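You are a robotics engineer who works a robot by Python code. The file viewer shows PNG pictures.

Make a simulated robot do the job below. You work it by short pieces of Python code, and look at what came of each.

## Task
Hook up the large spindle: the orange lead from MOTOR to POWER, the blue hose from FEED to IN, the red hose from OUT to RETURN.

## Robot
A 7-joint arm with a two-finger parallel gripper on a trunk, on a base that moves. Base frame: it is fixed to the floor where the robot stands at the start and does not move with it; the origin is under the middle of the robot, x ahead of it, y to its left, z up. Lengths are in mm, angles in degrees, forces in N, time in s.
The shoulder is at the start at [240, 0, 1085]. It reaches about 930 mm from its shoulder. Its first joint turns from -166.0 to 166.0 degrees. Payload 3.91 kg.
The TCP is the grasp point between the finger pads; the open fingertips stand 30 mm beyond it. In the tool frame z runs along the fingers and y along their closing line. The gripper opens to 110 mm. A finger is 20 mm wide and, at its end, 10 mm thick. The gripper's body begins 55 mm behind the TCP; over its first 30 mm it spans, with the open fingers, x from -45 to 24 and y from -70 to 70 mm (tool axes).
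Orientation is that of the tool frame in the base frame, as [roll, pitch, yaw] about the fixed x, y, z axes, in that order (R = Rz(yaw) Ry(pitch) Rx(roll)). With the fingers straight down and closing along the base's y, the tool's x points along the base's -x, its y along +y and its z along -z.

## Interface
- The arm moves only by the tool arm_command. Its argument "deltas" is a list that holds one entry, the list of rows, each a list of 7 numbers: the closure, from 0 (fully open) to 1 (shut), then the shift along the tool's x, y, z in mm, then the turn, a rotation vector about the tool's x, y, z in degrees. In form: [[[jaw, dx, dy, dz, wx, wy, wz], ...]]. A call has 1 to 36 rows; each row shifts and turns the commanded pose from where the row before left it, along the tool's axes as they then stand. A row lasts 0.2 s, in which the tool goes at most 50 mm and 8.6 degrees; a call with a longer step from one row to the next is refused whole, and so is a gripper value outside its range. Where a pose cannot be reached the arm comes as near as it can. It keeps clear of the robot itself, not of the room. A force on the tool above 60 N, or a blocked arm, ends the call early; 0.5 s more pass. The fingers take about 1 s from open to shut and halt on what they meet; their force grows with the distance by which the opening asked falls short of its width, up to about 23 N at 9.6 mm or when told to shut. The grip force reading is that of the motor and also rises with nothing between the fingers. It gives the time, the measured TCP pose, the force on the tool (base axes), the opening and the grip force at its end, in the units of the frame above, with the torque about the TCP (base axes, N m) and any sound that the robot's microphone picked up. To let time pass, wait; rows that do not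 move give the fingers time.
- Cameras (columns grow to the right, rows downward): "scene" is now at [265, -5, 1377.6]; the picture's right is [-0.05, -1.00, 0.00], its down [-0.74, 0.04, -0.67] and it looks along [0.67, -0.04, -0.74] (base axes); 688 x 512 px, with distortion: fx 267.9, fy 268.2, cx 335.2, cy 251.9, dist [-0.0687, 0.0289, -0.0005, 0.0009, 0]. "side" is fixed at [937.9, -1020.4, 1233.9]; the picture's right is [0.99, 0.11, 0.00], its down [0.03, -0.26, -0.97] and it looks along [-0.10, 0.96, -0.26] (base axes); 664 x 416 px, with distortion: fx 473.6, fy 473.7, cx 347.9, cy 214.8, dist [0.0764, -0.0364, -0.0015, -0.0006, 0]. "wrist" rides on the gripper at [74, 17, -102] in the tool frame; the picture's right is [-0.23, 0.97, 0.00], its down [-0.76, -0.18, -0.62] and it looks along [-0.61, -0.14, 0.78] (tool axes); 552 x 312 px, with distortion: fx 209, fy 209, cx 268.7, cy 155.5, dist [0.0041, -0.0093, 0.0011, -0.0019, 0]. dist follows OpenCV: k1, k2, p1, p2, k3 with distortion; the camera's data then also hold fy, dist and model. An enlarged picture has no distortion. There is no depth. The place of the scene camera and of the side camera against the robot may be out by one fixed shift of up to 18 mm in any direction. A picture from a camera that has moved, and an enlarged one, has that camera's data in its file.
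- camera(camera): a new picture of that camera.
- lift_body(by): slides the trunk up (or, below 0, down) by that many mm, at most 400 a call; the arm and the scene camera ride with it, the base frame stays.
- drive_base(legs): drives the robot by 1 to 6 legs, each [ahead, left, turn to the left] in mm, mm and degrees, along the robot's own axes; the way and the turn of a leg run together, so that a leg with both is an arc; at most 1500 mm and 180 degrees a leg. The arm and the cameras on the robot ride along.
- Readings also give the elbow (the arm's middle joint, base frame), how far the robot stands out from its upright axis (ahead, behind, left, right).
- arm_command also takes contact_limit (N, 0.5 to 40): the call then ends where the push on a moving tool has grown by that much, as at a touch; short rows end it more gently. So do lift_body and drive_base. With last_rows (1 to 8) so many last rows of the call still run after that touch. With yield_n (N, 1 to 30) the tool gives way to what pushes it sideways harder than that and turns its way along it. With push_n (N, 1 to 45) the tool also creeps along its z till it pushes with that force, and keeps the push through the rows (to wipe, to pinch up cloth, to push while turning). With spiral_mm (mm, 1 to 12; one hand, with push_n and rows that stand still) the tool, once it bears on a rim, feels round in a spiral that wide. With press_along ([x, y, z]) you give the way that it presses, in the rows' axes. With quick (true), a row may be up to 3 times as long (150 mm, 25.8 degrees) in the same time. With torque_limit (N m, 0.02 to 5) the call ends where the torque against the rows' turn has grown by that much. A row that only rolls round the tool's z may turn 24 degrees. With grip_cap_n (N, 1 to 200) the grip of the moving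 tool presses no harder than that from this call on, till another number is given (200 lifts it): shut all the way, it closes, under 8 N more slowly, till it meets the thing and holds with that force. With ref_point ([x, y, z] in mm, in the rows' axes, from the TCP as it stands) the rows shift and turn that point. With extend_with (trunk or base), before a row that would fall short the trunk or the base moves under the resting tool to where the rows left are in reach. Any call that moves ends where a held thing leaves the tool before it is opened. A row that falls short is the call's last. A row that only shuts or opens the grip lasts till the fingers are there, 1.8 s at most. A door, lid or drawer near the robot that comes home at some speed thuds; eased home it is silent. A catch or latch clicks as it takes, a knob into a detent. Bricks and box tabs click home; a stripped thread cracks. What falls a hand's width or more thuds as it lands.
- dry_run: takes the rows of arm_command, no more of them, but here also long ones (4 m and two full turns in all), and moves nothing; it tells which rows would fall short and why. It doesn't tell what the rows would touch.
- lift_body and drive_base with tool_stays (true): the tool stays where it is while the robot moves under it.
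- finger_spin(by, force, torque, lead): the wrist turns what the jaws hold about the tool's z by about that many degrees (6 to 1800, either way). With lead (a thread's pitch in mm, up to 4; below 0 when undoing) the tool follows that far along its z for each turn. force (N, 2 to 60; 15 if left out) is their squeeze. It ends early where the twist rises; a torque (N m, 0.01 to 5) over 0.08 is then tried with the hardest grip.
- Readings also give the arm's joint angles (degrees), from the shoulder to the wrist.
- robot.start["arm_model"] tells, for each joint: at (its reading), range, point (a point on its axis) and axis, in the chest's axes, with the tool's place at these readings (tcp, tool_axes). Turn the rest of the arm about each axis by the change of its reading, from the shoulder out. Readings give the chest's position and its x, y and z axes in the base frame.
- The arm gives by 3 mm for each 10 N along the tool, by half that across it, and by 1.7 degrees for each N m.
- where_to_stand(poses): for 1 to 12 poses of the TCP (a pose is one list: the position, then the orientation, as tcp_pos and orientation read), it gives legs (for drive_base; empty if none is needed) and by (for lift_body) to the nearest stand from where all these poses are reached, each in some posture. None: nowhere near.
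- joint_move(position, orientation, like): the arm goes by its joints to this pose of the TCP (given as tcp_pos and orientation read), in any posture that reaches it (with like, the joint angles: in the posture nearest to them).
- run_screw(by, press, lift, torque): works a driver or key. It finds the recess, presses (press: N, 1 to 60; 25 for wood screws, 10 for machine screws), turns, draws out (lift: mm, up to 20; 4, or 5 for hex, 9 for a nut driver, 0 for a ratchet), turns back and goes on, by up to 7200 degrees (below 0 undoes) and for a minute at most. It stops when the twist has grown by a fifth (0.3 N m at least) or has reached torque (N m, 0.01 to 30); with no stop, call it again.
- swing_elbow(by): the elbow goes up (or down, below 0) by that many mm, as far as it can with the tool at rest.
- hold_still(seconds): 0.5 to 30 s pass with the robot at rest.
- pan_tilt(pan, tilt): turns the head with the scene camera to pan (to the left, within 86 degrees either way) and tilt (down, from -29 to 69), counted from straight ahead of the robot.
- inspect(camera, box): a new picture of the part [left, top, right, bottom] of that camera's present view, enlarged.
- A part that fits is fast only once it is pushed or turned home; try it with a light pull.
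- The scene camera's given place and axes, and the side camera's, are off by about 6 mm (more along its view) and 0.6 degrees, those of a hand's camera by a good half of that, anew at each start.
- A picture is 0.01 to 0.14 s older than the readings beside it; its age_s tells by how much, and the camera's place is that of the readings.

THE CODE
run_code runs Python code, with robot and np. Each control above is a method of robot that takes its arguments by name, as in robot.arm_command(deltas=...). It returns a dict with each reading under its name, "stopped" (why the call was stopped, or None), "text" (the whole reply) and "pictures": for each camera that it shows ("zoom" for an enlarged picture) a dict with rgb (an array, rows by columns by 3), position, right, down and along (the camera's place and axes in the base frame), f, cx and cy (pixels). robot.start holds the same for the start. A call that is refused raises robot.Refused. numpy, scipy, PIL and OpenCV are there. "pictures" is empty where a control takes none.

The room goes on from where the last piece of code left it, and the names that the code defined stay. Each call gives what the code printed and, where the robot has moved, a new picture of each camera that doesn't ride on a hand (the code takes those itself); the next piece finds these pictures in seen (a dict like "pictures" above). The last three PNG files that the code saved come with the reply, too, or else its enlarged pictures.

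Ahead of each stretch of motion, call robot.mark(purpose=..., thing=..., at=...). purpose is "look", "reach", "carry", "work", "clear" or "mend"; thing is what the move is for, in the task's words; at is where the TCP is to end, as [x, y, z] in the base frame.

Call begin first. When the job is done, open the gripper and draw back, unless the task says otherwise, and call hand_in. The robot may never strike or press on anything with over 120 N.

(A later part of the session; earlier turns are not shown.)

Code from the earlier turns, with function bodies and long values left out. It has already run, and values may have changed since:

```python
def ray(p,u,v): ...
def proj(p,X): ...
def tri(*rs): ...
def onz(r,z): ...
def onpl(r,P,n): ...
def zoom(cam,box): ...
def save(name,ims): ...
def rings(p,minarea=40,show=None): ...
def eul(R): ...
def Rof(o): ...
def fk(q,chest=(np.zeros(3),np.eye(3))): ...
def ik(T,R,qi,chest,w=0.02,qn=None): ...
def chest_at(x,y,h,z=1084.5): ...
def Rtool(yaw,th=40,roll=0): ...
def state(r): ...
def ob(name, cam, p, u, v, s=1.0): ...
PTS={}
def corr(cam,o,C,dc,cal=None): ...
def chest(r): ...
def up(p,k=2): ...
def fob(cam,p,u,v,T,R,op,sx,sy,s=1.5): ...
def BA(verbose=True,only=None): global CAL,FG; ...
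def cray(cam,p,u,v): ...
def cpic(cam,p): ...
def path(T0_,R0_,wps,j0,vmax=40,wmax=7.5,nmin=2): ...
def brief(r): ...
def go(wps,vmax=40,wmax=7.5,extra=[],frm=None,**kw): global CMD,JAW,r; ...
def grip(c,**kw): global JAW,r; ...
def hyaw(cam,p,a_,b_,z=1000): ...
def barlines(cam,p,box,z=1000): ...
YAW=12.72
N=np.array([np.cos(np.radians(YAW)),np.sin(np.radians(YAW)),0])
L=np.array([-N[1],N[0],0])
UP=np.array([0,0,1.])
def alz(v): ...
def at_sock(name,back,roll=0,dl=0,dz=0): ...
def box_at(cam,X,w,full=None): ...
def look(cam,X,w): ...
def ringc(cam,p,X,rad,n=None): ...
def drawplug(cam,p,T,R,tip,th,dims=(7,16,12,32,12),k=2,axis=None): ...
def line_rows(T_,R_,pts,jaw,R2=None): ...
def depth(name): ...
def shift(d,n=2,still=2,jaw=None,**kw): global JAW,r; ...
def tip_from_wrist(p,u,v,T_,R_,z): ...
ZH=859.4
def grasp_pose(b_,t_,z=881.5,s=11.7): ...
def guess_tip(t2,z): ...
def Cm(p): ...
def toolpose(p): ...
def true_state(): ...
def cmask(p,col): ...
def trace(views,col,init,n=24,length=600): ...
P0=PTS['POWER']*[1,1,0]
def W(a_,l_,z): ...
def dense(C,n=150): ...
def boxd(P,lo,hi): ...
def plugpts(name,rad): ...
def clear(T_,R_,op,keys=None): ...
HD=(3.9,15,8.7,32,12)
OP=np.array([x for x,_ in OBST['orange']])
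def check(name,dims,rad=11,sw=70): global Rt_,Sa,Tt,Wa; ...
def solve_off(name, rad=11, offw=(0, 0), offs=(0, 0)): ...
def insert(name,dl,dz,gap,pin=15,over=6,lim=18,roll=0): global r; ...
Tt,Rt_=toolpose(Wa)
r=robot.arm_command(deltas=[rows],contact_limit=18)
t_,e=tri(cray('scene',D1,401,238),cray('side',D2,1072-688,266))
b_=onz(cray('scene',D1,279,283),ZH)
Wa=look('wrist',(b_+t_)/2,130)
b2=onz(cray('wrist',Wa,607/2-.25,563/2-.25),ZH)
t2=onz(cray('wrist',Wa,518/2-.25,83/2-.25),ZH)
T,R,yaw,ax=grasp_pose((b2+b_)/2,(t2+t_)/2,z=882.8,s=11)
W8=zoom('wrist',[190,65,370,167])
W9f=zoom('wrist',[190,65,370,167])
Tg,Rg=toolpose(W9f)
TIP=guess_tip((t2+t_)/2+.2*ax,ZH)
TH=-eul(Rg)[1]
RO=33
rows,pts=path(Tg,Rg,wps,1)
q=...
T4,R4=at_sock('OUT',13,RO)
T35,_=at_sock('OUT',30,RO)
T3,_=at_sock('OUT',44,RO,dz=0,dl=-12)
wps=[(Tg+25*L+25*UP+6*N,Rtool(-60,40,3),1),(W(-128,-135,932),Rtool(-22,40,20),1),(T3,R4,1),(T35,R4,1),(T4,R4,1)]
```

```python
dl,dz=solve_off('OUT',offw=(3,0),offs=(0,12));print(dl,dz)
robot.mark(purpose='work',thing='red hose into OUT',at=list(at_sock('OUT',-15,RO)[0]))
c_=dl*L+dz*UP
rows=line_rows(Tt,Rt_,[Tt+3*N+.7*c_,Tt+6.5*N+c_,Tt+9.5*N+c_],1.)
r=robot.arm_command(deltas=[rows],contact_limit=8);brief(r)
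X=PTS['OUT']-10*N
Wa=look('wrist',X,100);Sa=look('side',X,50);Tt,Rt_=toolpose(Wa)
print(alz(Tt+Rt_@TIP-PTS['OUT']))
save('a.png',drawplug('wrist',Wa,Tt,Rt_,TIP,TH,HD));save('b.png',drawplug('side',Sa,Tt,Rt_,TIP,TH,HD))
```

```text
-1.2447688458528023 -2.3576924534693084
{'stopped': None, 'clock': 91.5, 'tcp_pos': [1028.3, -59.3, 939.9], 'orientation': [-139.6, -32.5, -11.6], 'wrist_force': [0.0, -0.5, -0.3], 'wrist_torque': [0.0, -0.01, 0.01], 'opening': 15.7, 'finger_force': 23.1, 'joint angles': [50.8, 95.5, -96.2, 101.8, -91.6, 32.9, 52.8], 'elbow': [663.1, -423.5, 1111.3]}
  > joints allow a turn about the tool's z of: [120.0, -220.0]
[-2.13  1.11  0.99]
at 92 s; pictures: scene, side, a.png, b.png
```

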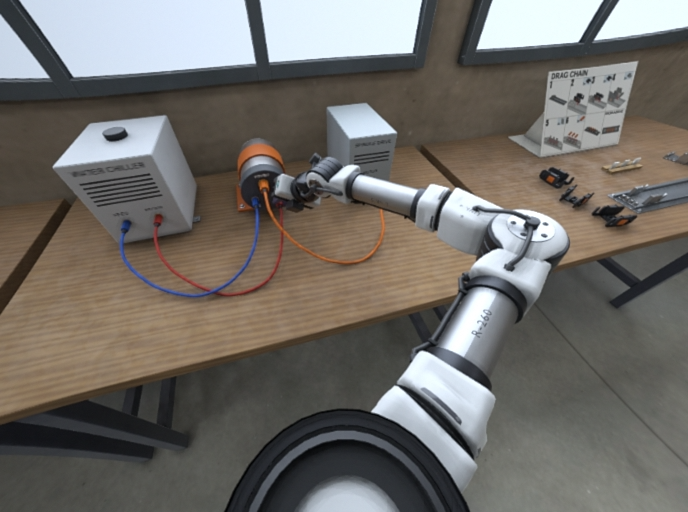

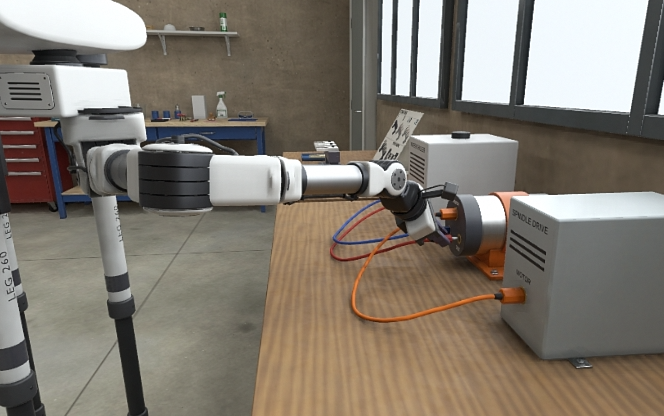

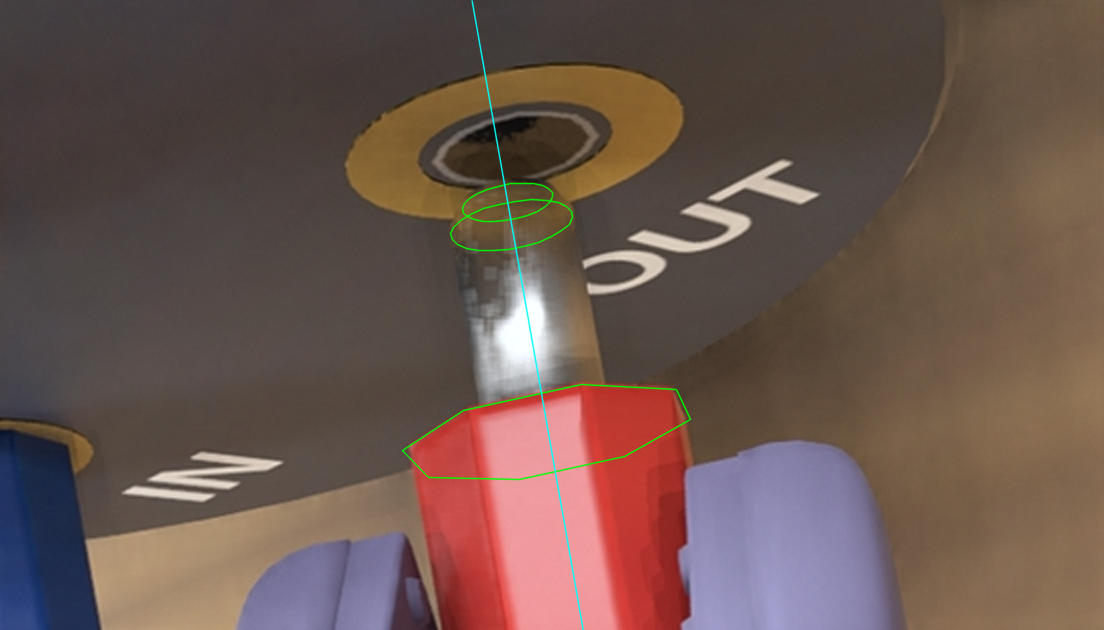

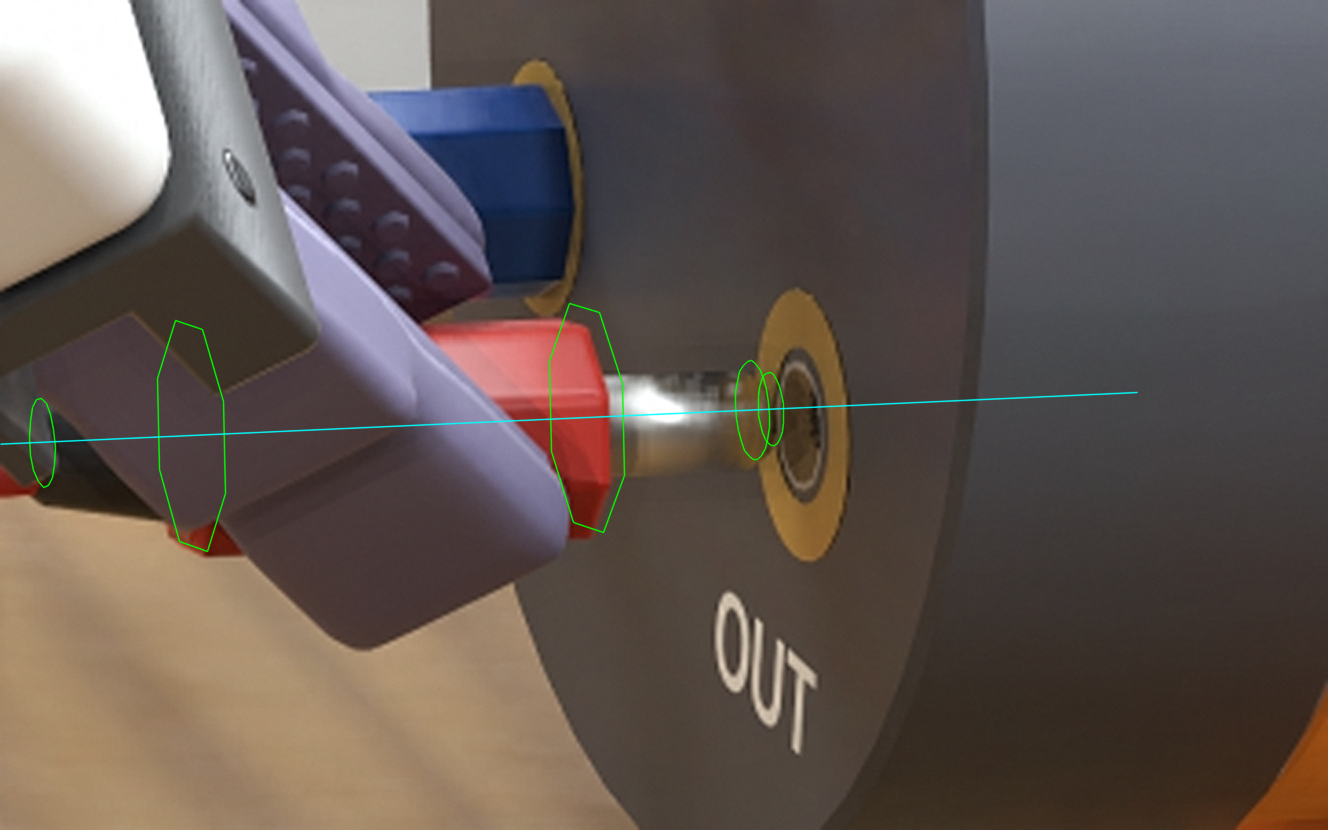

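```python
dl,dz=solve_off('OUT',offw=(3,0),offs=(0,12));print(dl,dz)
c_=(dl*L+dz*UP)*.8
rows=line_rows(Tt,Rt_,[Tt+c_+s*N for s in np.linspace(1.5,24.5,8)],1.)
r=robot.arm_command(deltas=[rows],contact_limit=18);brief(r)
T_,R_=true_state();print(alz(T_+R_@TIP-PTS['OUT']),alz(np.array(r['wrist_force'])))
Wa=look('wrist',X,150);Sa=look('side',X,70)
save('a.png',[Wa,Sa])
```

```text
-1.075744822821975 -0.1785656888197647
{'stopped': "stopped in row 8: the force on the tool changed by as much as was asked; the commanded pose now lies on the row's line, as far along as the tool got", 'clock': 93.9, 'tcp_pos': [1047.5, -57.3, 941.2], 'orientation': [-140.2, -32.3, -11.1], 'wrist_force': [-4.5, -2.0, 2.4], 'wrist_torque': [-0.03, 0.1, -0.01], 'opening': 15.7, 'finger_force': 22.7, 'joint angles': [48.3, 94.6, -95.6, 97.3, -88.7, 34.4, 48.8], 'elbow': [674.5, -413.1, 1109.9]}
  > joints allow a turn about the tool's z of: [120.0, -220.0]
  > heard: snap
  > stopped in row 8: the force on the tool changed by as much as was asked; the commanded pose now lies on the row's line, as far along as the tool got
[15.04 -0.6   0.03] [-4.83 -0.96  2.4 ]
at 94 s; pictures: scene, side, a.png
```

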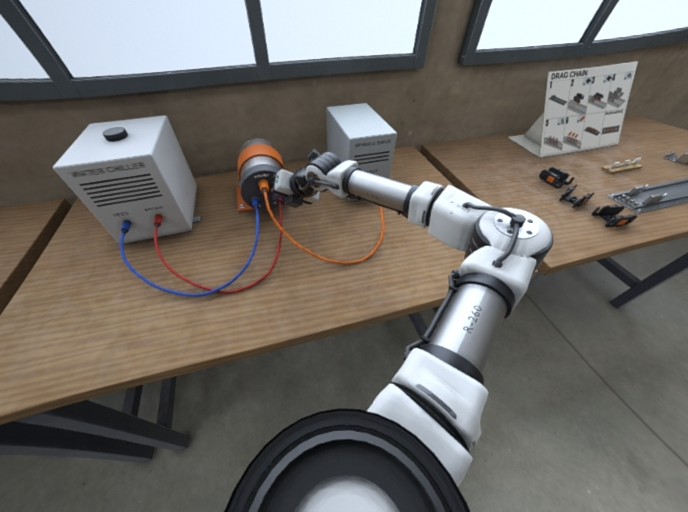

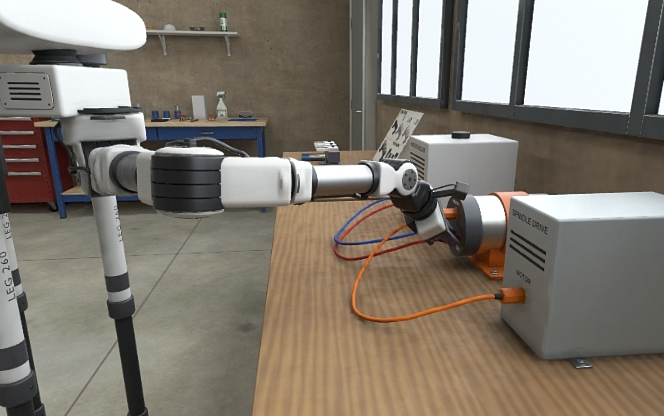

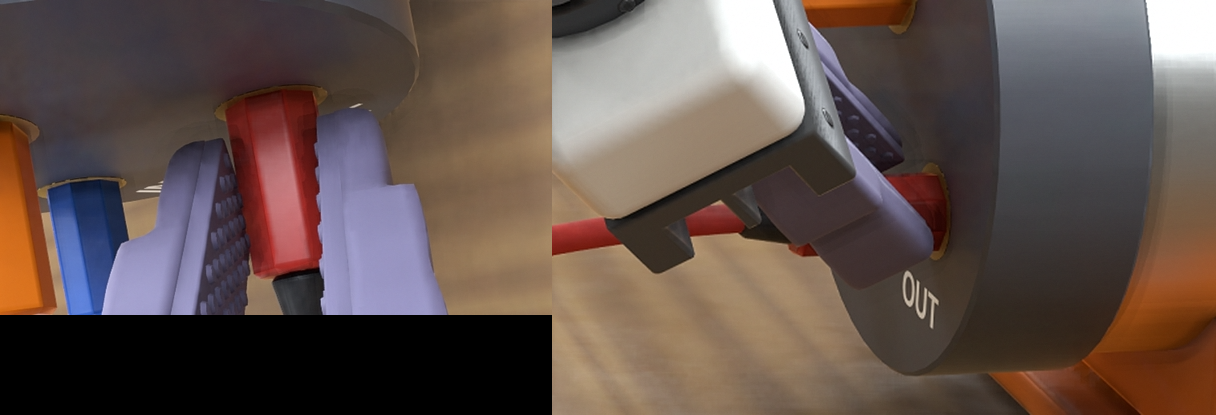

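```python
robot.mark(purpose='work',thing='red hose in OUT, light pull',at=r['tcp_pos'])
shift(-3.5*N+.5*UP,n=2);Tc,Rc=true_state();print(alz(Tc+Rc@TIP-PTS['OUT']),alz(np.array(r['wrist_force'])))
wps=[(Tc-60*Rc[:,2],Rc,.73),(W(-210,-150,1070),Rtool(YAW,38,20),0.)]
rows,pts=path(Tc,Rc,wps,.73,vmax=30);print(robot.dry_run(deltas=[rows])['text'])
for (p_,R_),row in zip(pts,rows): print(alz(p_-P0).round(0),round(110*(1-row[0])),clear(p_,R_,110*(1-row[0]),['orange','oplug','bplug']))
```

```text
{'stopped': None, 'clock': 94.8, 'tcp_pos': [1045.7, -57.1, 940.2], 'orientation': [-139.4, -32.8, -12.2], 'wrist_force': [4.3, -0.3, -0.2], 'wrist_torque': [-0.02, -0.03, -0.05], 'opening': 15.7, 'finger_force': 22.5, 'joint angles': [48.7, 94.8, -96.0, 98.2, -90.5, 33.2, 51.0], 'elbow': [673.7, -415.1, 1108.2]}
  > mean force: [4.67, 0.27, -0.92]
  > joints allow a turn about the tool's z of: [120.0, -220.0]
[15.63 -0.55  0.98] [ 4.13 -1.24 -0.2 ]
every row is in reach
[-38. -49. 947.] 30 {'orange': ('F-', 18.3), 'oplug': ('F-', 9.9), 'bplug': ('f-', 36.3), 'tab': 58.0}
[-54. -59. 963.] 30 {'orange': ('f-', 22.0), 'oplug': ('f-', 13.3), 'bplug': ('f-', 53.2), 'tab': 74.1}
[-74. -72. 981.] 32 {'orange': ('f-', 30.4), 'oplug': ('f-', 31.4), 'bplug': ('f-', 78.4), 'tab': 92.0}
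[-96. -85. 999.] 45 {'orange': ('f-', 46.9), 'oplug': ('f-', 55.8), 'bplug': ('f-', 102.7), 'tab': 105.9}
[-118.  -98. 1015.] 58 {'orange': ('f-', 68.1), 'oplug': ('f-', 82.7), 'bplug': ('f-', 128.5), 'tab': 119.7}
[-140. -111. 1031.] 72 {'orange': ('f-', 90.4), 'oplug': ('f-', 110.4), 'bplug': ('f-', 155.1), 'tab': 133.2}
[-164. -124. 1045.] 85 {'orange': ('f-', 112.6), 'oplug': ('f-', 137.9), 'bplug': ('f-', 182.0), 'tab': 146.3}
[-188. -138. 1059.] 98 {'orange': ('f-', 134.1), 'oplug': ('f-', 165.5), 'bplug': ('f-', 209.0), 'tab': 158.8}
[-204. -147. 1067.] 107 {'orange': ('f-', 147.4), 'oplug': ('f-', 183.2), 'bplug': ('f-', 226.0), 'tab': 166.4}
[-210. -150. 1070.] 110 {'orange': ('f-', 152.3), 'oplug': ('f-', 189.9), 'bplug': ('f-', 232.3), 'tab': 169.1}
at 95 s; pictures: scene, side
```

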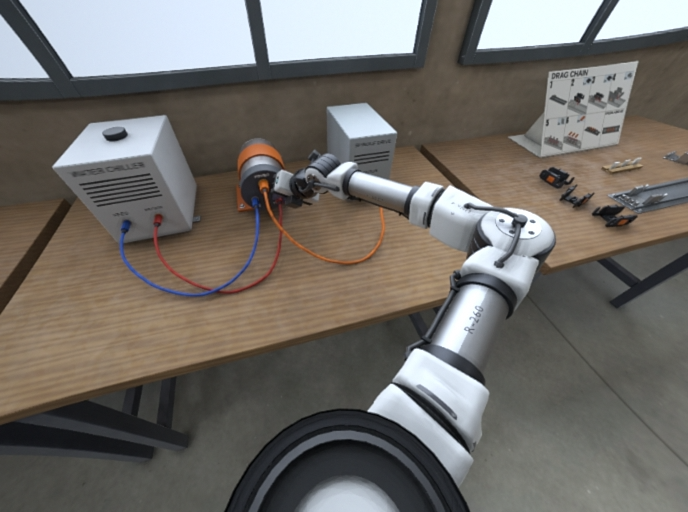

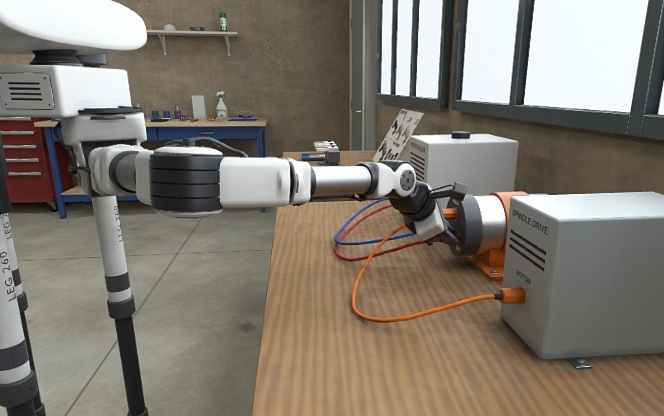

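```python
robot.mark(purpose='clear',thing='red hose in OUT',at=list(wps[-1][0]))
grip(.74)
go(wps,vmax=30,frm=true_state())
F1=look('side',PTS['POWER']-20*N-25*UP,100);F2=look('side',PTS['RETURN']-20*N+30*L,70);F3=look('side',PTS['MOTOR']-20*N,100)
F4=look('scene',PTS['POWER']-20*N-25*UP,90);F5=look('scene',PTS['RETURN']-20*N+40*L,90)
save('a.png',[F1,F2]);save('b.png',[F4,F5]);save('c.png',F3)
```

```text
{'stopped': None, 'clock': 96.0, 'tcp_pos': [1045.7, -57.0, 940.3], 'orientation': [-139.4, -32.8, -12.2], 'wrist_force': [-0.5, -0.5, -0.4], 'wrist_torque': [0.0, 0.01, 0.0], 'opening': 28.6, 'finger_force': 0.0, 'joint angles': [48.6, 94.8, -96.0, 98.1, -90.5, 33.2, 51.0], 'elbow': [672.4, -415.4, 1108.4]}
  > mean force: [0.26, -0.24, -0.07]
  > joints allow a turn about the tool's z of: [120.0, -220.0]
{'stopped': None, 'clock': 98.5, 'tcp_pos': [893.0, -200.1, 1070.3], 'orientation': [-155.6, -35.4, -1.5], 'wrist_force': [0.5, -0.1, 0.3], 'wrist_torque': [-0.05, 0.0, -0.04], 'opening': 109.7, 'finger_force': 0.1, 'joint angles': [80.9, 106.6, -76.4, 121.3, -74.0, 50.6, 37.9], 'elbow': [496.9, -501.4, 1194.3]}
  > joints allow a turn about the tool's z of: [50.0, -210.0]
rows 10 err [-5.05 -2.48  0.3 ] [-0.32 -0.04  0.51]
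at 98 s; pictures: scene, side, a.png, b.png, c.png
```

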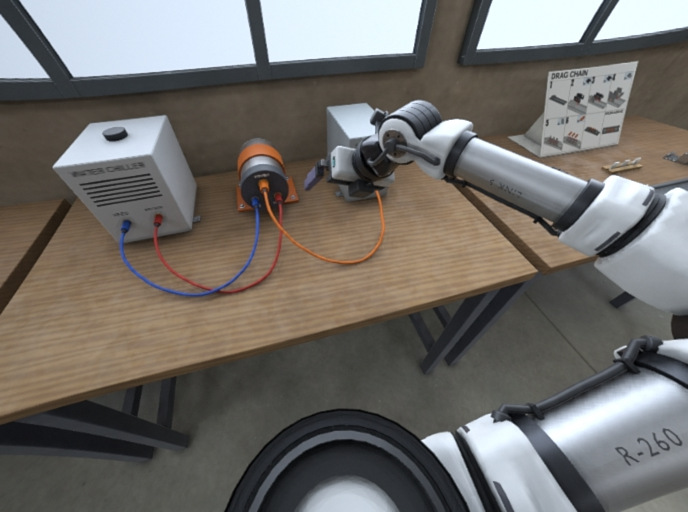

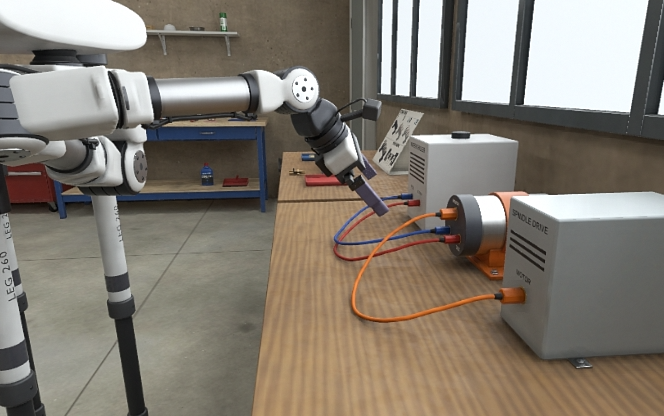

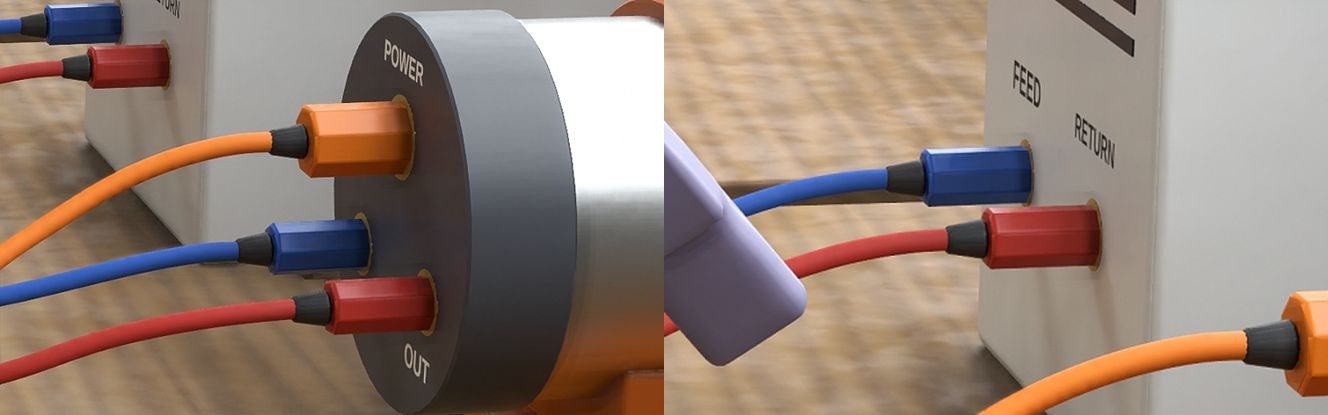

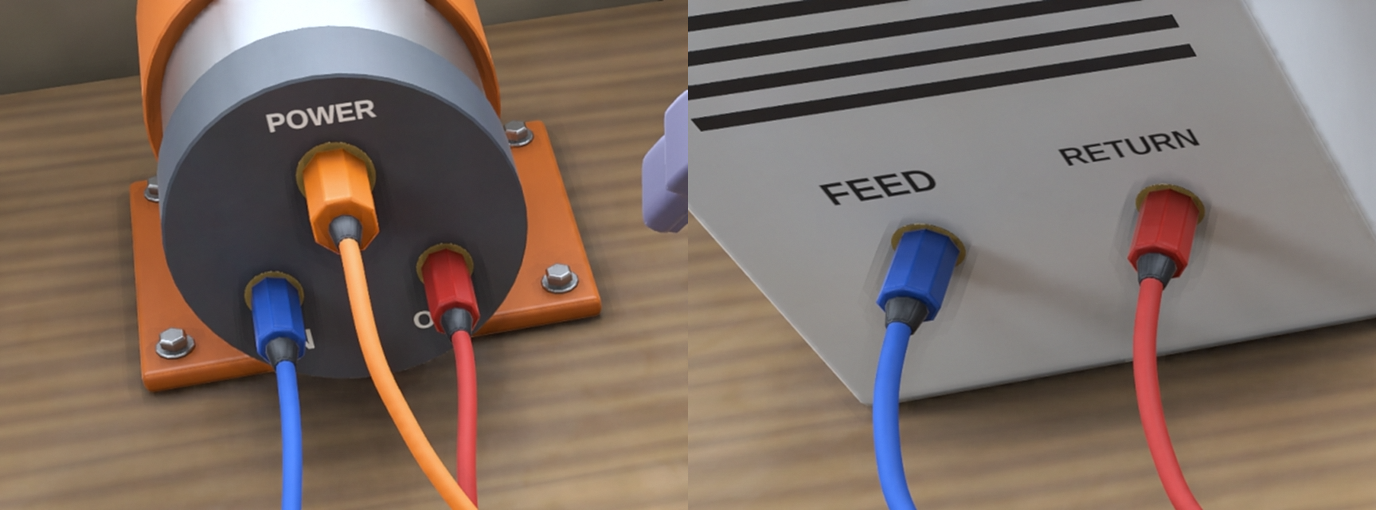

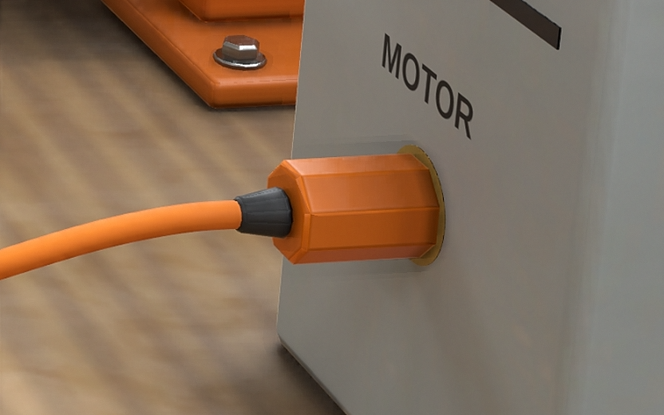

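Request:
hand_in()

```text
Handed in.
```

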